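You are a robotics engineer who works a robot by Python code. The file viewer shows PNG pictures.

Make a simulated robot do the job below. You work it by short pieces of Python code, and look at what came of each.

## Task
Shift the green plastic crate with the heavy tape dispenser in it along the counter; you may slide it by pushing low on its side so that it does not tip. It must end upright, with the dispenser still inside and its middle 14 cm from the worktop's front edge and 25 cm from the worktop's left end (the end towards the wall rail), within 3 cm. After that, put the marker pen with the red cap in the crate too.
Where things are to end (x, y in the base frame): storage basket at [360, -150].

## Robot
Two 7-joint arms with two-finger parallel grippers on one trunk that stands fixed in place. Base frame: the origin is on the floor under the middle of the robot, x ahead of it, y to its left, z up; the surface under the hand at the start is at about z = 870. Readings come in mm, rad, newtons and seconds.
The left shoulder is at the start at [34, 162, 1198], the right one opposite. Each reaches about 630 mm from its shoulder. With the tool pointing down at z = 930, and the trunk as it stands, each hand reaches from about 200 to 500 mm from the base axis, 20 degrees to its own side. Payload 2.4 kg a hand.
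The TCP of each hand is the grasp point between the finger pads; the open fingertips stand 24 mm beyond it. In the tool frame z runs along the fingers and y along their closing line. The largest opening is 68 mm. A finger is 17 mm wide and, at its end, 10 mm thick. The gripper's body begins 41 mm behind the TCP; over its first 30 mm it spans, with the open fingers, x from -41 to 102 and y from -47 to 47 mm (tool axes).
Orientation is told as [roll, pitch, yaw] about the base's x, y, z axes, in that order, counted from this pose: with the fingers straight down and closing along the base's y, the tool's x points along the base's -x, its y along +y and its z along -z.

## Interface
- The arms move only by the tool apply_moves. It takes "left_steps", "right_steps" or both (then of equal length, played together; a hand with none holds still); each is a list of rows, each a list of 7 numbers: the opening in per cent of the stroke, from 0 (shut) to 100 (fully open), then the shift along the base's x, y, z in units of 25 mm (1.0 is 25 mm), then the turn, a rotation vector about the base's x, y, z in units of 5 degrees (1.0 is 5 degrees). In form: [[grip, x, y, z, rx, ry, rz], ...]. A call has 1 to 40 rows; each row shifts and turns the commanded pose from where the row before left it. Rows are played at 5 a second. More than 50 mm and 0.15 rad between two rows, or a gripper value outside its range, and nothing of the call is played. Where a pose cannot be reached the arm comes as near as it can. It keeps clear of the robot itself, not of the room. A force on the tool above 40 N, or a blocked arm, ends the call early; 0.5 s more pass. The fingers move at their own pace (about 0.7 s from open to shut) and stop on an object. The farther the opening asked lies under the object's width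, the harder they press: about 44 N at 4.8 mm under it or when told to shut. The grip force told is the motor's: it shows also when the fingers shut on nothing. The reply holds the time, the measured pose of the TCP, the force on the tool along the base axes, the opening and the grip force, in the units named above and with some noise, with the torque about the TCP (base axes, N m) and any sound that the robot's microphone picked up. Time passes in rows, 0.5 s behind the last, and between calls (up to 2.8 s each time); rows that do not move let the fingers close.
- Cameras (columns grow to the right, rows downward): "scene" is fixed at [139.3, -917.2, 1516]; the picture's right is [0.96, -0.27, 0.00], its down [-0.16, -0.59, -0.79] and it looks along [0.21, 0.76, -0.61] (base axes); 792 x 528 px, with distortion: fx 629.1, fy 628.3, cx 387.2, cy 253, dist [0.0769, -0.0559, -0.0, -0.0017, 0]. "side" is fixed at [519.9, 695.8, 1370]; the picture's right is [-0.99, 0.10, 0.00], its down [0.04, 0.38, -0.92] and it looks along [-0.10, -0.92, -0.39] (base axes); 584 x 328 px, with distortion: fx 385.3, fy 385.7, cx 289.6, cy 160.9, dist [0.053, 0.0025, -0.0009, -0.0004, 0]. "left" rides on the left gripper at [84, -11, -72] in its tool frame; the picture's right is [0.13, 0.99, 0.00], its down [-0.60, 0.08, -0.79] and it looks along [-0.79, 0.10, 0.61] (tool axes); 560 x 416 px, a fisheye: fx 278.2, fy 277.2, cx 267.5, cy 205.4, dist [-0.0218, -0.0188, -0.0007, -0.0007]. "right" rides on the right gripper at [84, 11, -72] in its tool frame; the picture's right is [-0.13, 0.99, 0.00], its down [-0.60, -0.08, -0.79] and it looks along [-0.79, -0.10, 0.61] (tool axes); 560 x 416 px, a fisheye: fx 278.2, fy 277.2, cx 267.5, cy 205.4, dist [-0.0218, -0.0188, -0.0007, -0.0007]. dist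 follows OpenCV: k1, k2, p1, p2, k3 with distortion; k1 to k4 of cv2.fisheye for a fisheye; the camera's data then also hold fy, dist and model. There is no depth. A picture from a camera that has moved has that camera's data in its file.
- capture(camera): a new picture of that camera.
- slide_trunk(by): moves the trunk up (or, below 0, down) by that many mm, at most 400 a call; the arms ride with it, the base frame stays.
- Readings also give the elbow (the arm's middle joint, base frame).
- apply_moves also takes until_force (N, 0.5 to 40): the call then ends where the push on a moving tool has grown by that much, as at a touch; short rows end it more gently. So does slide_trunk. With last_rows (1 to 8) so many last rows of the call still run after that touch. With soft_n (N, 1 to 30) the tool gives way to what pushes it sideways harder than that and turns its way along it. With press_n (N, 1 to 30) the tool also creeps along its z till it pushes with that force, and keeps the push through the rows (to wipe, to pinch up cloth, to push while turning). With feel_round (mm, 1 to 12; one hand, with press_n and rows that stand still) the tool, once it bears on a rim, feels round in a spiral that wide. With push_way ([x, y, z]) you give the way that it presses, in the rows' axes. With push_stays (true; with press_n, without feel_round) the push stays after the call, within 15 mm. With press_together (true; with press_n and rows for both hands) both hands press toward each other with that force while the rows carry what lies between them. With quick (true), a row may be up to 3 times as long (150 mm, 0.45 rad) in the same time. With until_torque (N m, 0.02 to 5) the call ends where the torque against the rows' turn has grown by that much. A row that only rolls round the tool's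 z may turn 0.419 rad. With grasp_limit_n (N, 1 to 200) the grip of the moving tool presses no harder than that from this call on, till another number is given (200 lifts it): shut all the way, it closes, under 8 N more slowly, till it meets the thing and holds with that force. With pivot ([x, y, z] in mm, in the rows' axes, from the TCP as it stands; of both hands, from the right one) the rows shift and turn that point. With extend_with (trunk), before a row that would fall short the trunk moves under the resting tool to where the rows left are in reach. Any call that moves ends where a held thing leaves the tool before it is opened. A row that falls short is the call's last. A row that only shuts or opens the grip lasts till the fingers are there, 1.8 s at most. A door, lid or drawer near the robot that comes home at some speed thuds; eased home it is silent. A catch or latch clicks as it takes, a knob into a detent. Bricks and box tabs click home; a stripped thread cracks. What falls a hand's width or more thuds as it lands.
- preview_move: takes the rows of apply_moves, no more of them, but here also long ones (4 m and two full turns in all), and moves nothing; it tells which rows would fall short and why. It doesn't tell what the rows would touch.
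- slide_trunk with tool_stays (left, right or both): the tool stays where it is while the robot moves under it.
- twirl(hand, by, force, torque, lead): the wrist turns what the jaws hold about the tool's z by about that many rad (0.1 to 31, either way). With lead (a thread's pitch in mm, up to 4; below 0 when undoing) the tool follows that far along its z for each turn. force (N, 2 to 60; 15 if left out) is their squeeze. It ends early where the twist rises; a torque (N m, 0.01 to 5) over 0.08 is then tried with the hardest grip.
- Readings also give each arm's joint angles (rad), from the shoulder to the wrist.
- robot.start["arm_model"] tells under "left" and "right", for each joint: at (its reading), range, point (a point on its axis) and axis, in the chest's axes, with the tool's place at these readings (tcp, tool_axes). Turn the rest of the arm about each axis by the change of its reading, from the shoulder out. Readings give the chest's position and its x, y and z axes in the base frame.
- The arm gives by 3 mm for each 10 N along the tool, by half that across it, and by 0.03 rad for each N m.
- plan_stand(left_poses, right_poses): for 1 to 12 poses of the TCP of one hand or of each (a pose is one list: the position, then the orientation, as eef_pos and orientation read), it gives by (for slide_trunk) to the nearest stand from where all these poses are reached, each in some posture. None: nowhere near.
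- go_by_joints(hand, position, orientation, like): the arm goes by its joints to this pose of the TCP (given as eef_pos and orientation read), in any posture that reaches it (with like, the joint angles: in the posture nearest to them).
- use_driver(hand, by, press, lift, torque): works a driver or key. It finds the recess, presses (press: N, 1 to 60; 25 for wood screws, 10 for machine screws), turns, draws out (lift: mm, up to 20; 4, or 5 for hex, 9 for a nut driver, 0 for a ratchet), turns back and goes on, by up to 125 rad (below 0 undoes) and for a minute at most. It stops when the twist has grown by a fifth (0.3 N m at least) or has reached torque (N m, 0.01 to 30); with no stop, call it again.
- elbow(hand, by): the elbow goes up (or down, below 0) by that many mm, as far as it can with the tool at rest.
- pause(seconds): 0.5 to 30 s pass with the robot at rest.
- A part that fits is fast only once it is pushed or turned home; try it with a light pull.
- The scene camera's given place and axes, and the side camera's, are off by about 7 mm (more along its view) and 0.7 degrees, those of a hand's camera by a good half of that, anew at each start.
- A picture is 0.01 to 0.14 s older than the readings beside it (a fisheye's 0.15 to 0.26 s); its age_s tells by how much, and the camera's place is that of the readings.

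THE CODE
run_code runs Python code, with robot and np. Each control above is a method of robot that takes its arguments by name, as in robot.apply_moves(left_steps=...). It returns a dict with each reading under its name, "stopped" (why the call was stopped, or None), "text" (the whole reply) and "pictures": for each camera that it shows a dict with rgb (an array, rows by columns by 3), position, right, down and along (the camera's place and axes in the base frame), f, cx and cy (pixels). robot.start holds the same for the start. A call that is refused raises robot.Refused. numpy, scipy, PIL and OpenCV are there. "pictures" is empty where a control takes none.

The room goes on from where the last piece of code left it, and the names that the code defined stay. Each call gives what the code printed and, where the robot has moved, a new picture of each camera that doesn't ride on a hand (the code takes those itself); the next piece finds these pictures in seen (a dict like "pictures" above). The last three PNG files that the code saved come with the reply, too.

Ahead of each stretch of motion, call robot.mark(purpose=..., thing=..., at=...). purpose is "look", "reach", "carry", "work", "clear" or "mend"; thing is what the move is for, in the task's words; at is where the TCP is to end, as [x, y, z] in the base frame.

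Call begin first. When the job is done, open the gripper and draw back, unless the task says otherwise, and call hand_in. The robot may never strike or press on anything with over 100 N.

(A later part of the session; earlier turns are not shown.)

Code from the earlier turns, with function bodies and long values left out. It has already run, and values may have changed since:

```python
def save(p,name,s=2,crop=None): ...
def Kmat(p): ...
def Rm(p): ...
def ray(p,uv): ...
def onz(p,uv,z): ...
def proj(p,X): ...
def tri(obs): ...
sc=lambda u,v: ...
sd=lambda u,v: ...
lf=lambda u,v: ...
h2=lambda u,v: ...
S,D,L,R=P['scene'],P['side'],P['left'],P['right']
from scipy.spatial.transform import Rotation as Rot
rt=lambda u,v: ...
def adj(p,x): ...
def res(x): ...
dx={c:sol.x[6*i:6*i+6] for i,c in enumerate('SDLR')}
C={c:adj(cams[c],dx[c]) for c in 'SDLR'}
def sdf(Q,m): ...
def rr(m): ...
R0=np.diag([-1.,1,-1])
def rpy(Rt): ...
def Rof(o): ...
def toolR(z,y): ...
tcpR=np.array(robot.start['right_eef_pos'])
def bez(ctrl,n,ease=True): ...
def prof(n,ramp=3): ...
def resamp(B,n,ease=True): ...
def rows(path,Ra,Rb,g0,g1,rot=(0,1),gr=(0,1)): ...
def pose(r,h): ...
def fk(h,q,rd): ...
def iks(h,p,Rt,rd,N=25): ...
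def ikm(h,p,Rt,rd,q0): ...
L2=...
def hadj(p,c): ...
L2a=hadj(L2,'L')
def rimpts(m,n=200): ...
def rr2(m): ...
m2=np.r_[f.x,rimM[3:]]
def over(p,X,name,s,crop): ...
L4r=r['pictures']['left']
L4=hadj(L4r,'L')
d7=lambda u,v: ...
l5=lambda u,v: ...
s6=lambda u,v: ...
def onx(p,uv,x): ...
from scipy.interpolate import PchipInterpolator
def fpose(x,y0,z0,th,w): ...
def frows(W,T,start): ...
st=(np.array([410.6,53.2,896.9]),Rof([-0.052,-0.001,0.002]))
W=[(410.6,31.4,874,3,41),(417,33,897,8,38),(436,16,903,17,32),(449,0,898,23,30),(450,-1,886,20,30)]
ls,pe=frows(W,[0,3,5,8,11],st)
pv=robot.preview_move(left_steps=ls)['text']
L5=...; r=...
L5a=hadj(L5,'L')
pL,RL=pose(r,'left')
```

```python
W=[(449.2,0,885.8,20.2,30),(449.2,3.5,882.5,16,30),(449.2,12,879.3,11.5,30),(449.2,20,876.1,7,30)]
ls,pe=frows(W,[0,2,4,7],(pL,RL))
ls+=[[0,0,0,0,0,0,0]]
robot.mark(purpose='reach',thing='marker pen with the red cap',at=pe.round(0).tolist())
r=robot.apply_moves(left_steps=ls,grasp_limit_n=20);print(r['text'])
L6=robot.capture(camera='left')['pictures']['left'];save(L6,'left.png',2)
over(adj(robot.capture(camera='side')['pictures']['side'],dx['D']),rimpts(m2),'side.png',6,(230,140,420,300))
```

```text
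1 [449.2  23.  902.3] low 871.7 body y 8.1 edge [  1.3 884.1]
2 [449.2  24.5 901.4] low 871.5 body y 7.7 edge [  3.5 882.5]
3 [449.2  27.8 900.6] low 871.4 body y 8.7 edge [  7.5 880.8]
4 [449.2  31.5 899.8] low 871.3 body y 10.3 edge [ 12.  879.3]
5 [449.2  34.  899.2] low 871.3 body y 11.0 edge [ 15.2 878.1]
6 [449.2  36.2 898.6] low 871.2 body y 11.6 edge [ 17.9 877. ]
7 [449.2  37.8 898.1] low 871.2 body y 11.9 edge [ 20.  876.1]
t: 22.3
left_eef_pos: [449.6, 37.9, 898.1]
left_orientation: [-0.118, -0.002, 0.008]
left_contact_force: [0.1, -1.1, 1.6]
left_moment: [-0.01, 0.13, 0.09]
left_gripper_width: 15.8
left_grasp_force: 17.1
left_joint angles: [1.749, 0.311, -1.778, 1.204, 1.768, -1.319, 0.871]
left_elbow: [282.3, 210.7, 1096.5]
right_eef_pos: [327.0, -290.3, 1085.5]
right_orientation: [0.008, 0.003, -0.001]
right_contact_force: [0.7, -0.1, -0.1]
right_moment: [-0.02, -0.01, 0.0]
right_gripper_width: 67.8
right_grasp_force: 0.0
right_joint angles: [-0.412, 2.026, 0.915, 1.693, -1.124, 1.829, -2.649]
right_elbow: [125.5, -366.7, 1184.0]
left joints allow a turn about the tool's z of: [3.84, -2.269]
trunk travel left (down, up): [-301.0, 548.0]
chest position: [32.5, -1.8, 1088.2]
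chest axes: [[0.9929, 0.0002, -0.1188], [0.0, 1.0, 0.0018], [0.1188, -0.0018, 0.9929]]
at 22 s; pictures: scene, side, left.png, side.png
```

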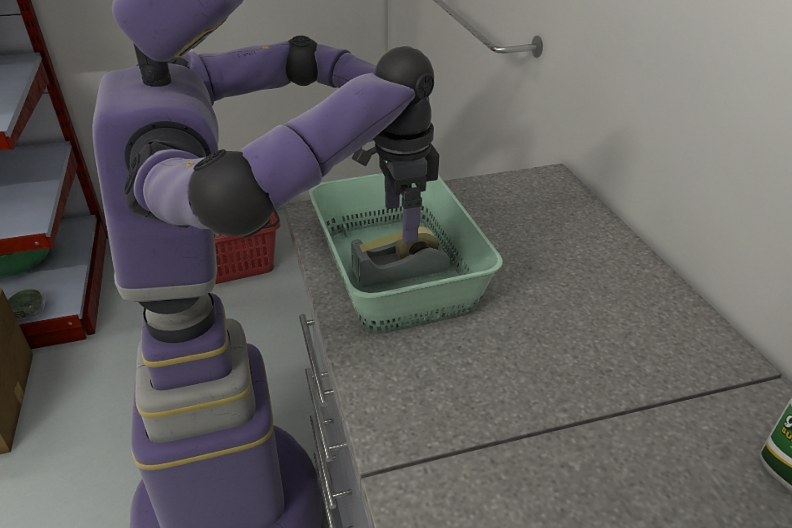

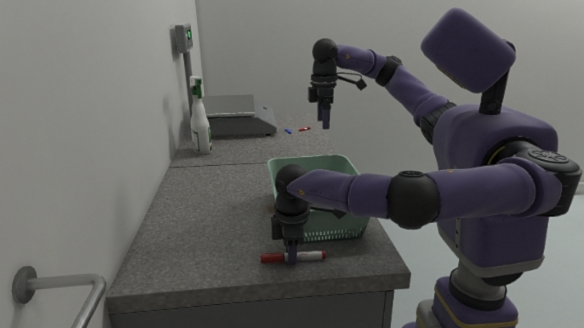

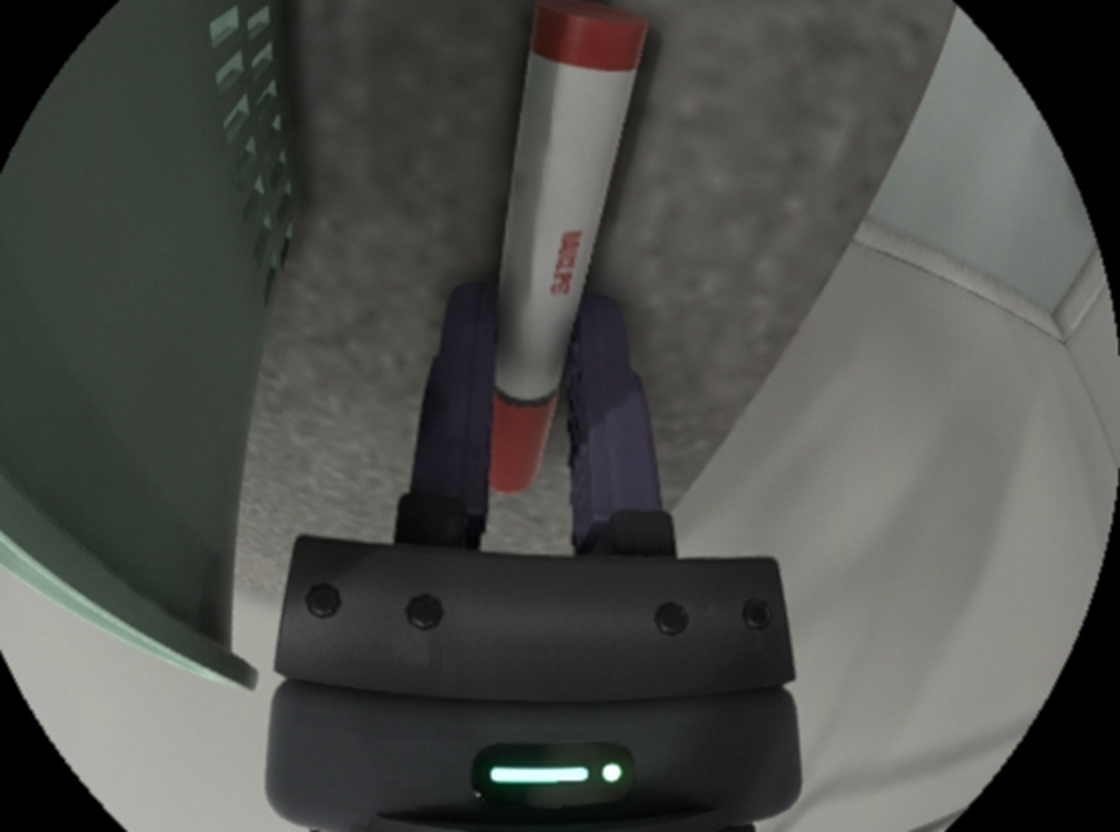

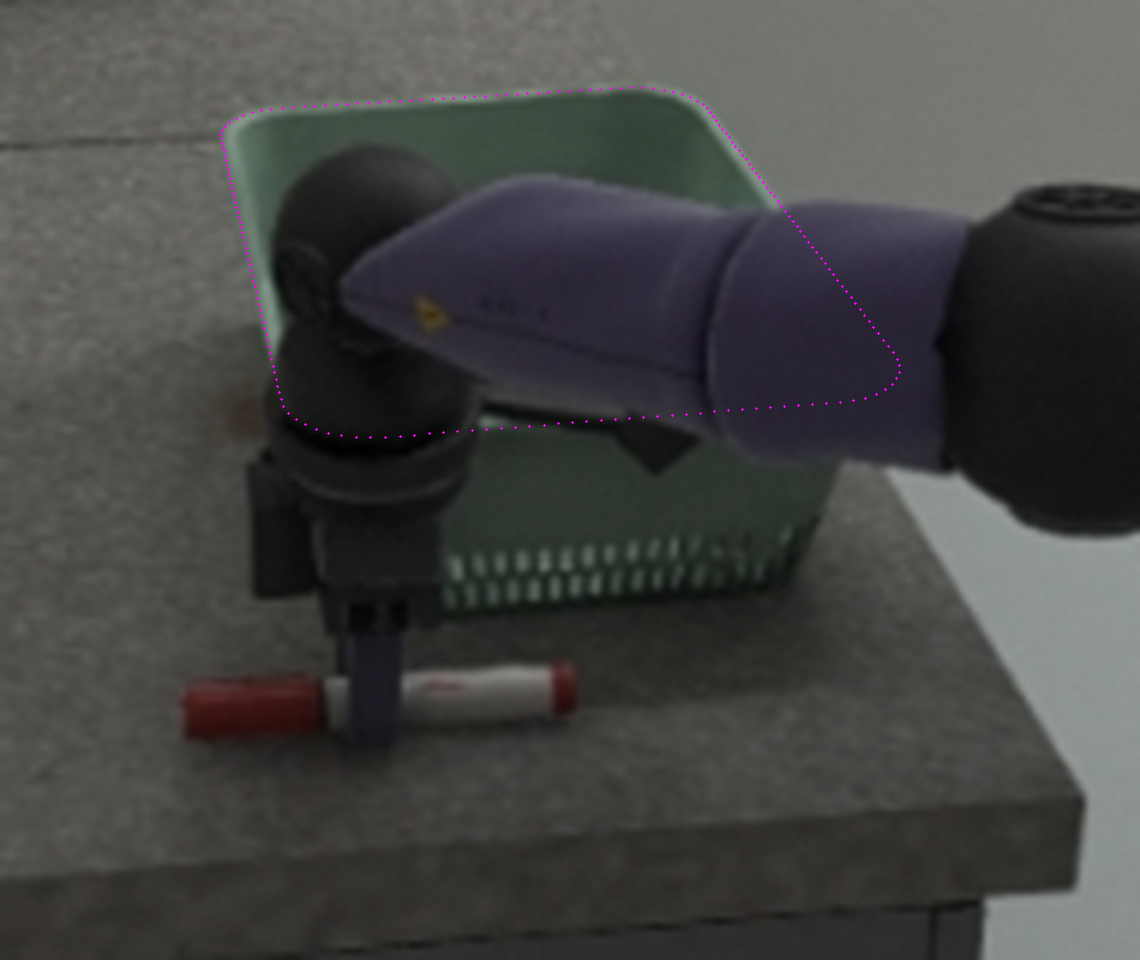

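```python
pL,RL=pose(r,'left');pl=np.array([369,-76,903.]);Rpl=Rot.from_rotvec([0,0,.038]).as_matrix()@R0
path=bez([pL,[445,50,990],[420,60,1085],[369,-85,1085],[369,-76,990],pl],17)
print(path.round(0))
ls=rows(path,RL,Rpl,0,0,(.2,.7))
pv=robot.preview_move(left_steps=ls)['text'];print(pv)
if 'short' not in pv:
    robot.mark(purpose='carry',thing='marker pen with the red cap',at=pl.tolist())
    r=robot.apply_moves(left_steps=ls);print(r['text'])
    L7=robot.capture(camera='left')['pictures']['left'];save(L7,'left.png',2)
```

```text
[[ 4.500e+02  3.800e+01  8.980e+02]
 [ 4.490e+02  3.900e+01  9.040e+02]
 [ 4.480e+02  4.000e+01  9.180e+02]
 [ 4.460e+02  4.200e+01  9.400e+02]
 [ 4.420e+02  4.200e+01  9.650e+02]
 [ 4.360e+02  3.900e+01  9.890e+02]
 [ 4.280e+02  3.200e+01  1.011e+03]
 [ 4.180e+02  1.900e+01  1.030e+03]
 [ 4.070e+02  1.000e+00  1.041e+03]
 [ 3.950e+02 -2.100e+01  1.043e+03]
 [ 3.850e+02 -4.200e+01  1.034e+03]
 [ 3.780e+02 -5.700e+01  1.016e+03]
 [ 3.730e+02 -6.800e+01  9.940e+02]
 [ 3.710e+02 -7.300e+01  9.700e+02]
 [ 3.690e+02 -7.600e+01  9.450e+02]
 [ 3.690e+02 -7.600e+01  9.230e+02]
 [ 3.690e+02 -7.600e+01  9.090e+02]
 [ 3.690e+02 -7.600e+01  9.030e+02]]
every row is in reach
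t: 26.1
left_eef_pos: [369.9, -76.1, 903.0]
left_orientation: [-0.006, 0.004, 0.03]
left_contact_force: [0.2, -0.1, 0.8]
left_moment: [0.05, 0.0, 0.02]
left_gripper_width: 15.8
left_grasp_force: 16.9
left_joint angles: [1.841, -0.033, -1.854, 1.332, 1.796, -1.325, 1.346]
left_elbow: [286.1, 131.0, 1114.5]
right_eef_pos: [327.0, -289.9, 1085.0]
right_orientation: [0.008, 0.003, -0.001]
right_contact_force: [0.9, 0.5, 0.4]
right_moment: [0.01, -0.01, 0.0]
right_gripper_width: 67.8
right_grasp_force: 0.0
right_joint angles: [-0.415, 2.025, 0.913, 1.7, -1.126, 1.822, -2.644]
right_elbow: [122.7, -369.6, 1186.4]
left joints allow a turn about the tool's z of: [4.363, -1.745]
trunk travel left (down, up): [-301.0, 548.0]
chest position: [33.1, -3.0, 1089.2]
chest axes: [[0.993, 0.0003, -0.1178], [0.0, 1.0, 0.0023], [0.1178, -0.0023, 0.993]]
at 26 s; pictures: scene, side, left.png
```

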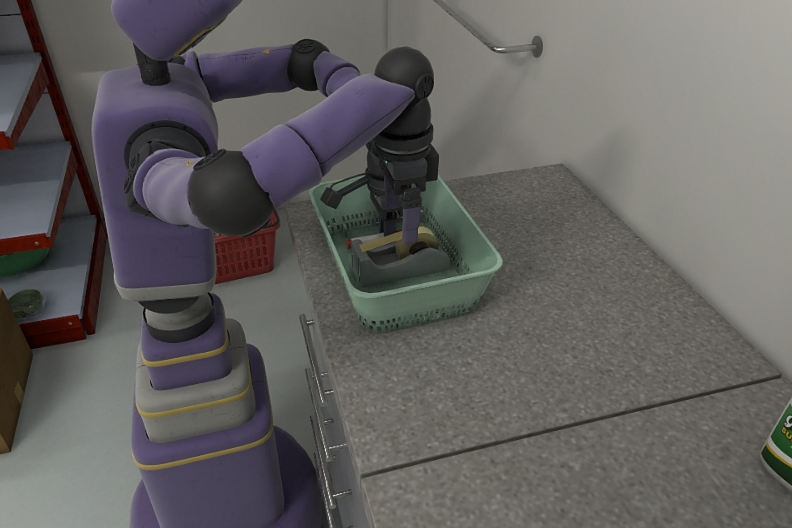

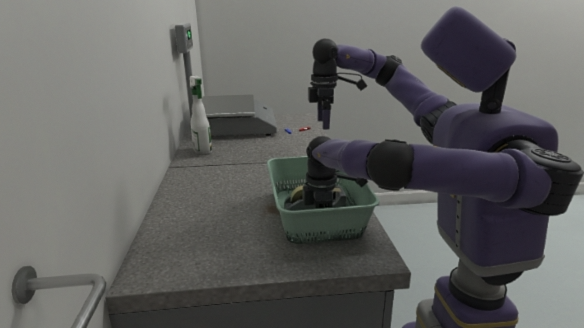

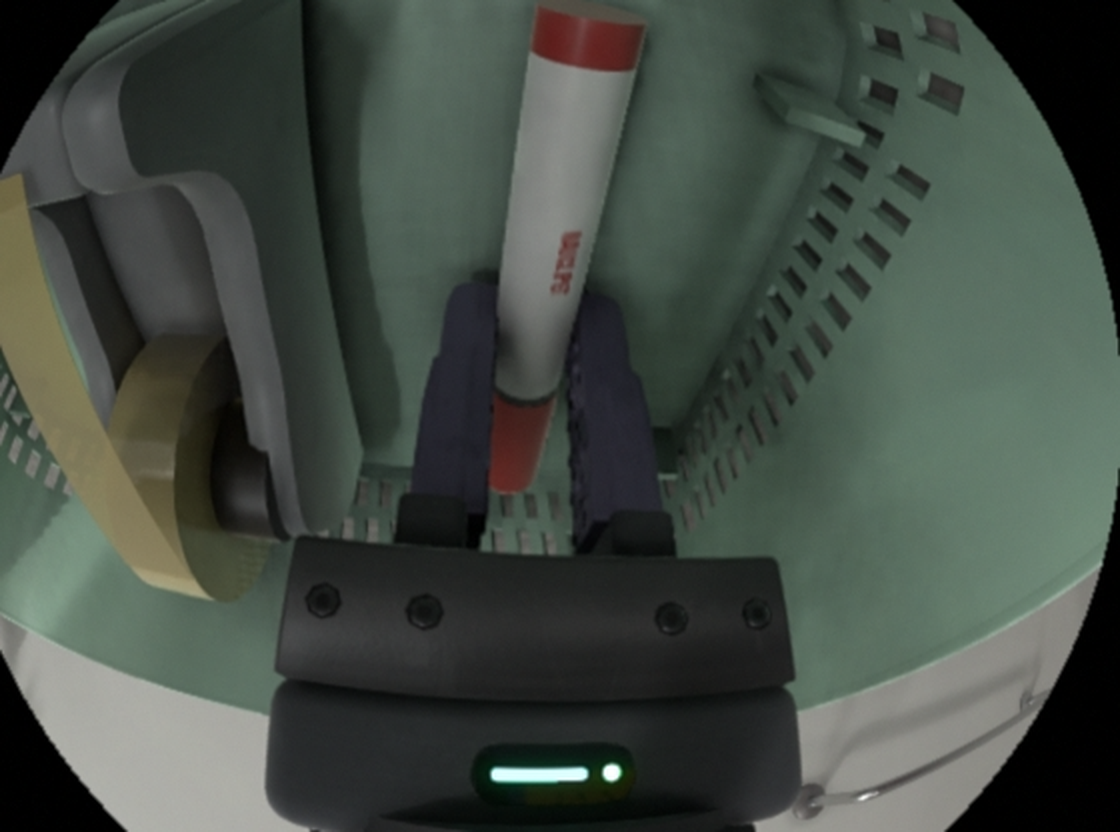

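```python
pL,RL=pose(r,'left');out=np.array([335,-10,1080.])
p1=pL+[0,0,-1.5]
ls=[[0,0,0,-.06,0,0,0],[50,0,0,0,0,0,0]]+rows(bez([p1,p1+[0,0,90],p1+[0,0,165],out],11),RL,RL,50,100,gr=(.5,.9))
pv=robot.preview_move(left_steps=ls)['text'];print(pv)
if 'short' not in pv:
    robot.mark(purpose='clear',thing='marker pen with the red cap',at=out.tolist())
    r=robot.apply_moves(left_steps=ls);print(r['text'])
    L8=robot.capture(camera='left')['pictures']['left'];R8=robot.capture(camera='right')['pictures']['right']
    over(hadj(L8,'L'),rimpts(m2),'left.png',2,(0,0,560,416));over(hadj(R8,'R'),rimpts(m2),'right.png',2,(0,0,560,416))
    over(adj(robot.capture(camera='scene')['pictures']['scene'],dx['S']),rimpts(m2),'scene.png',4,(270,140,580,350))
```

```text
every row is in reach
t: 29.2
left_eef_pos: [334.5, -11.8, 1080.5]
left_orientation: [-0.003, -0.005, 0.03]
left_contact_force: [-0.2, -0.2, 0.6]
left_moment: [0.01, 0.01, 0.0]
left_gripper_width: 67.7
left_grasp_force: 0.0
left_joint angles: [2.218, 0.251, -1.58, 1.55, 2.079, -1.695, 1.36]
left_elbow: [255.1, 196.2, 1206.5]
right_eef_pos: [326.9, -289.6, 1084.1]
right_orientation: [0.008, 0.003, -0.001]
right_contact_force: [-1.1, -0.2, 0.5]
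right_moment: [0.04, -0.03, 0.01]
right_gripper_width: 67.8
right_grasp_force: 0.0
right_joint angles: [-0.415, 2.026, 0.913, 1.695, -1.124, 1.824, -2.648]
right_elbow: [122.5, -365.6, 1184.9]
left joints allow a turn about the tool's z of: [4.363, -2.094]
trunk travel left (down, up): [-301.0, 548.0]
chest position: [33.5, -1.8, 1089.5]
chest axes: [[0.993, 0.0002, -0.1181], [0.0, 1.0, 0.0017], [0.1181, -0.0017, 0.993]]
at 29 s; pictures: scene, side, left.png, right.png, scene.png
```

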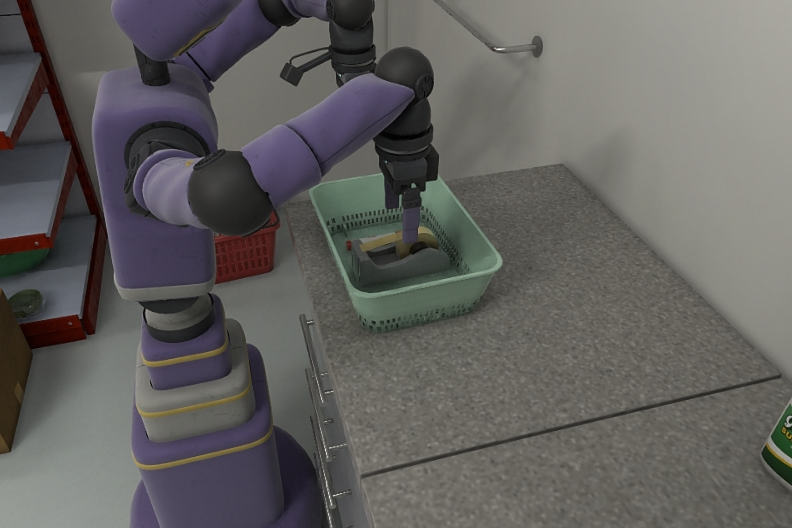

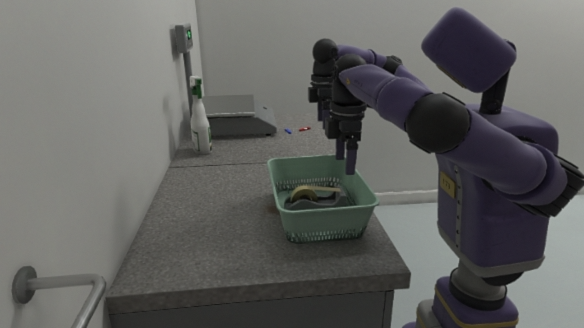

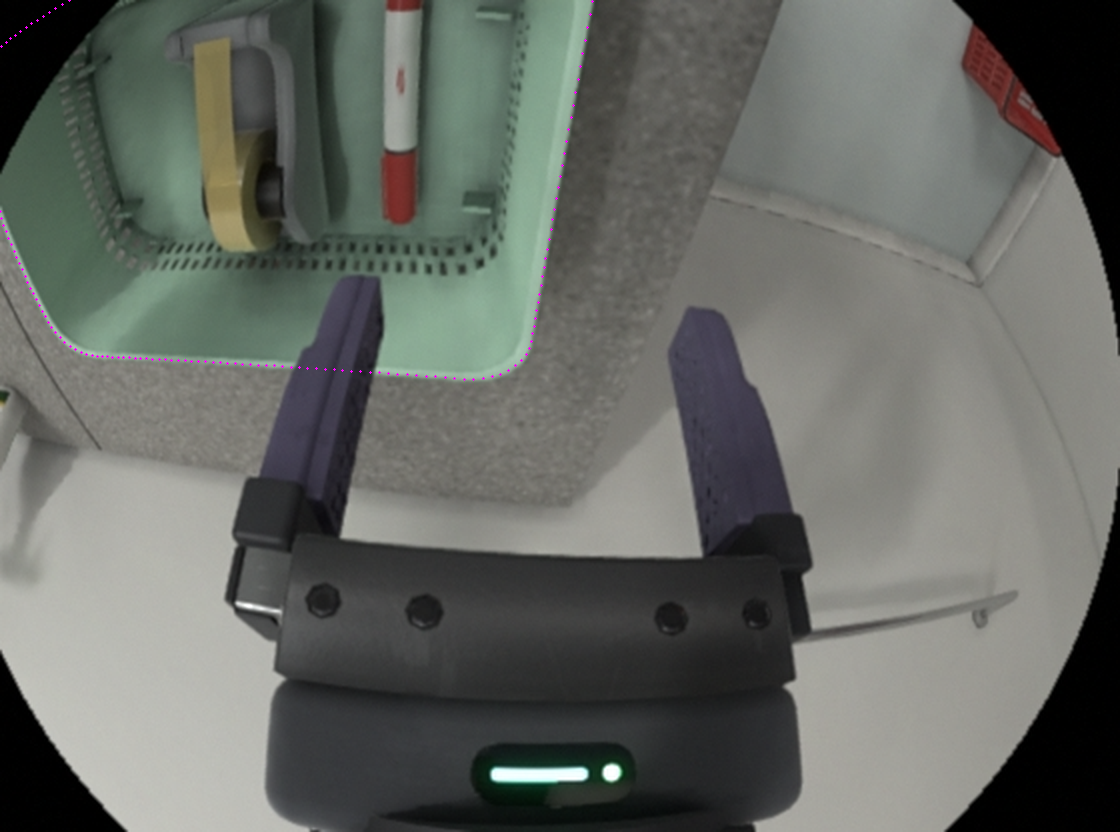

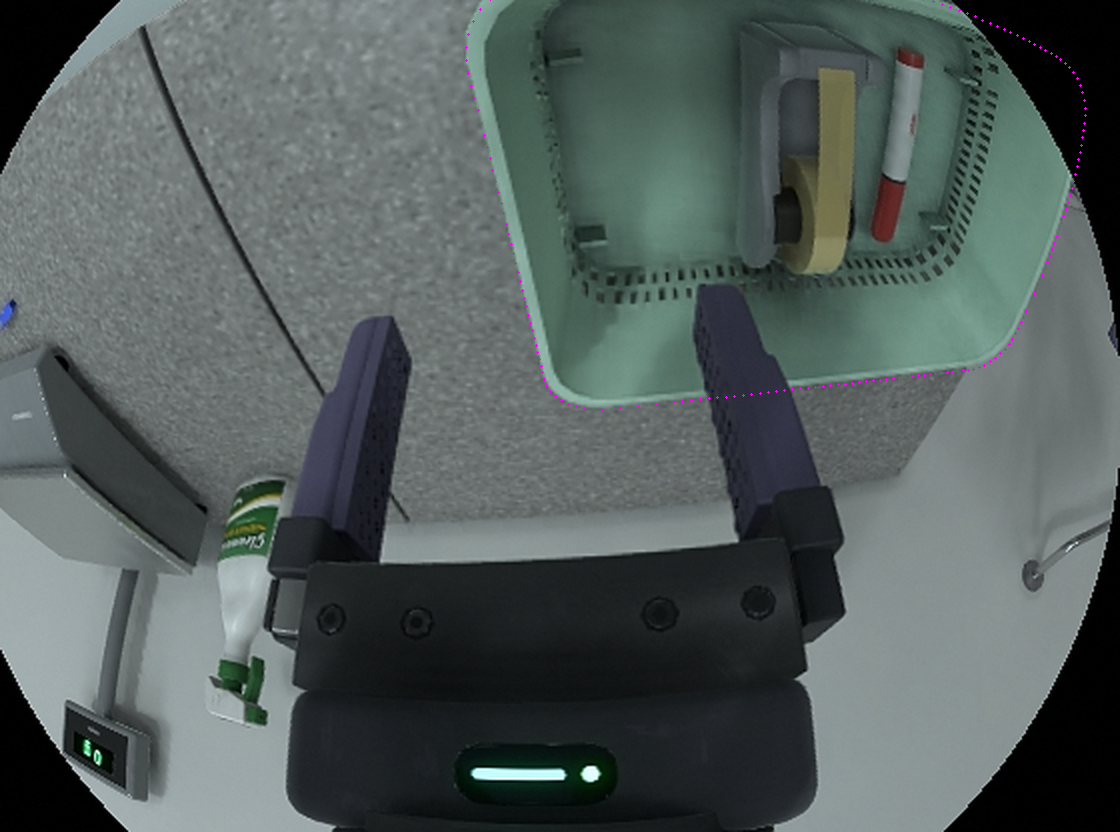

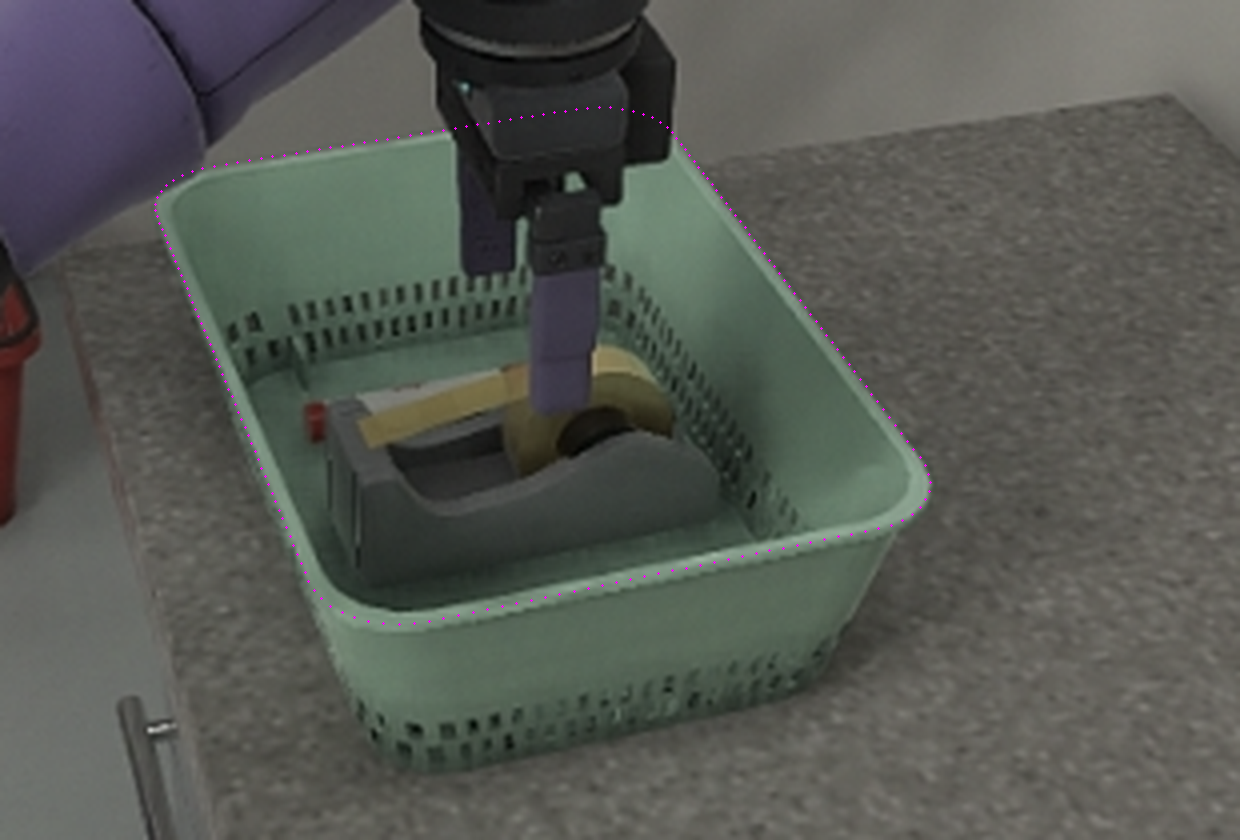

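Request:
hand_in()

```text
Handed in.
```

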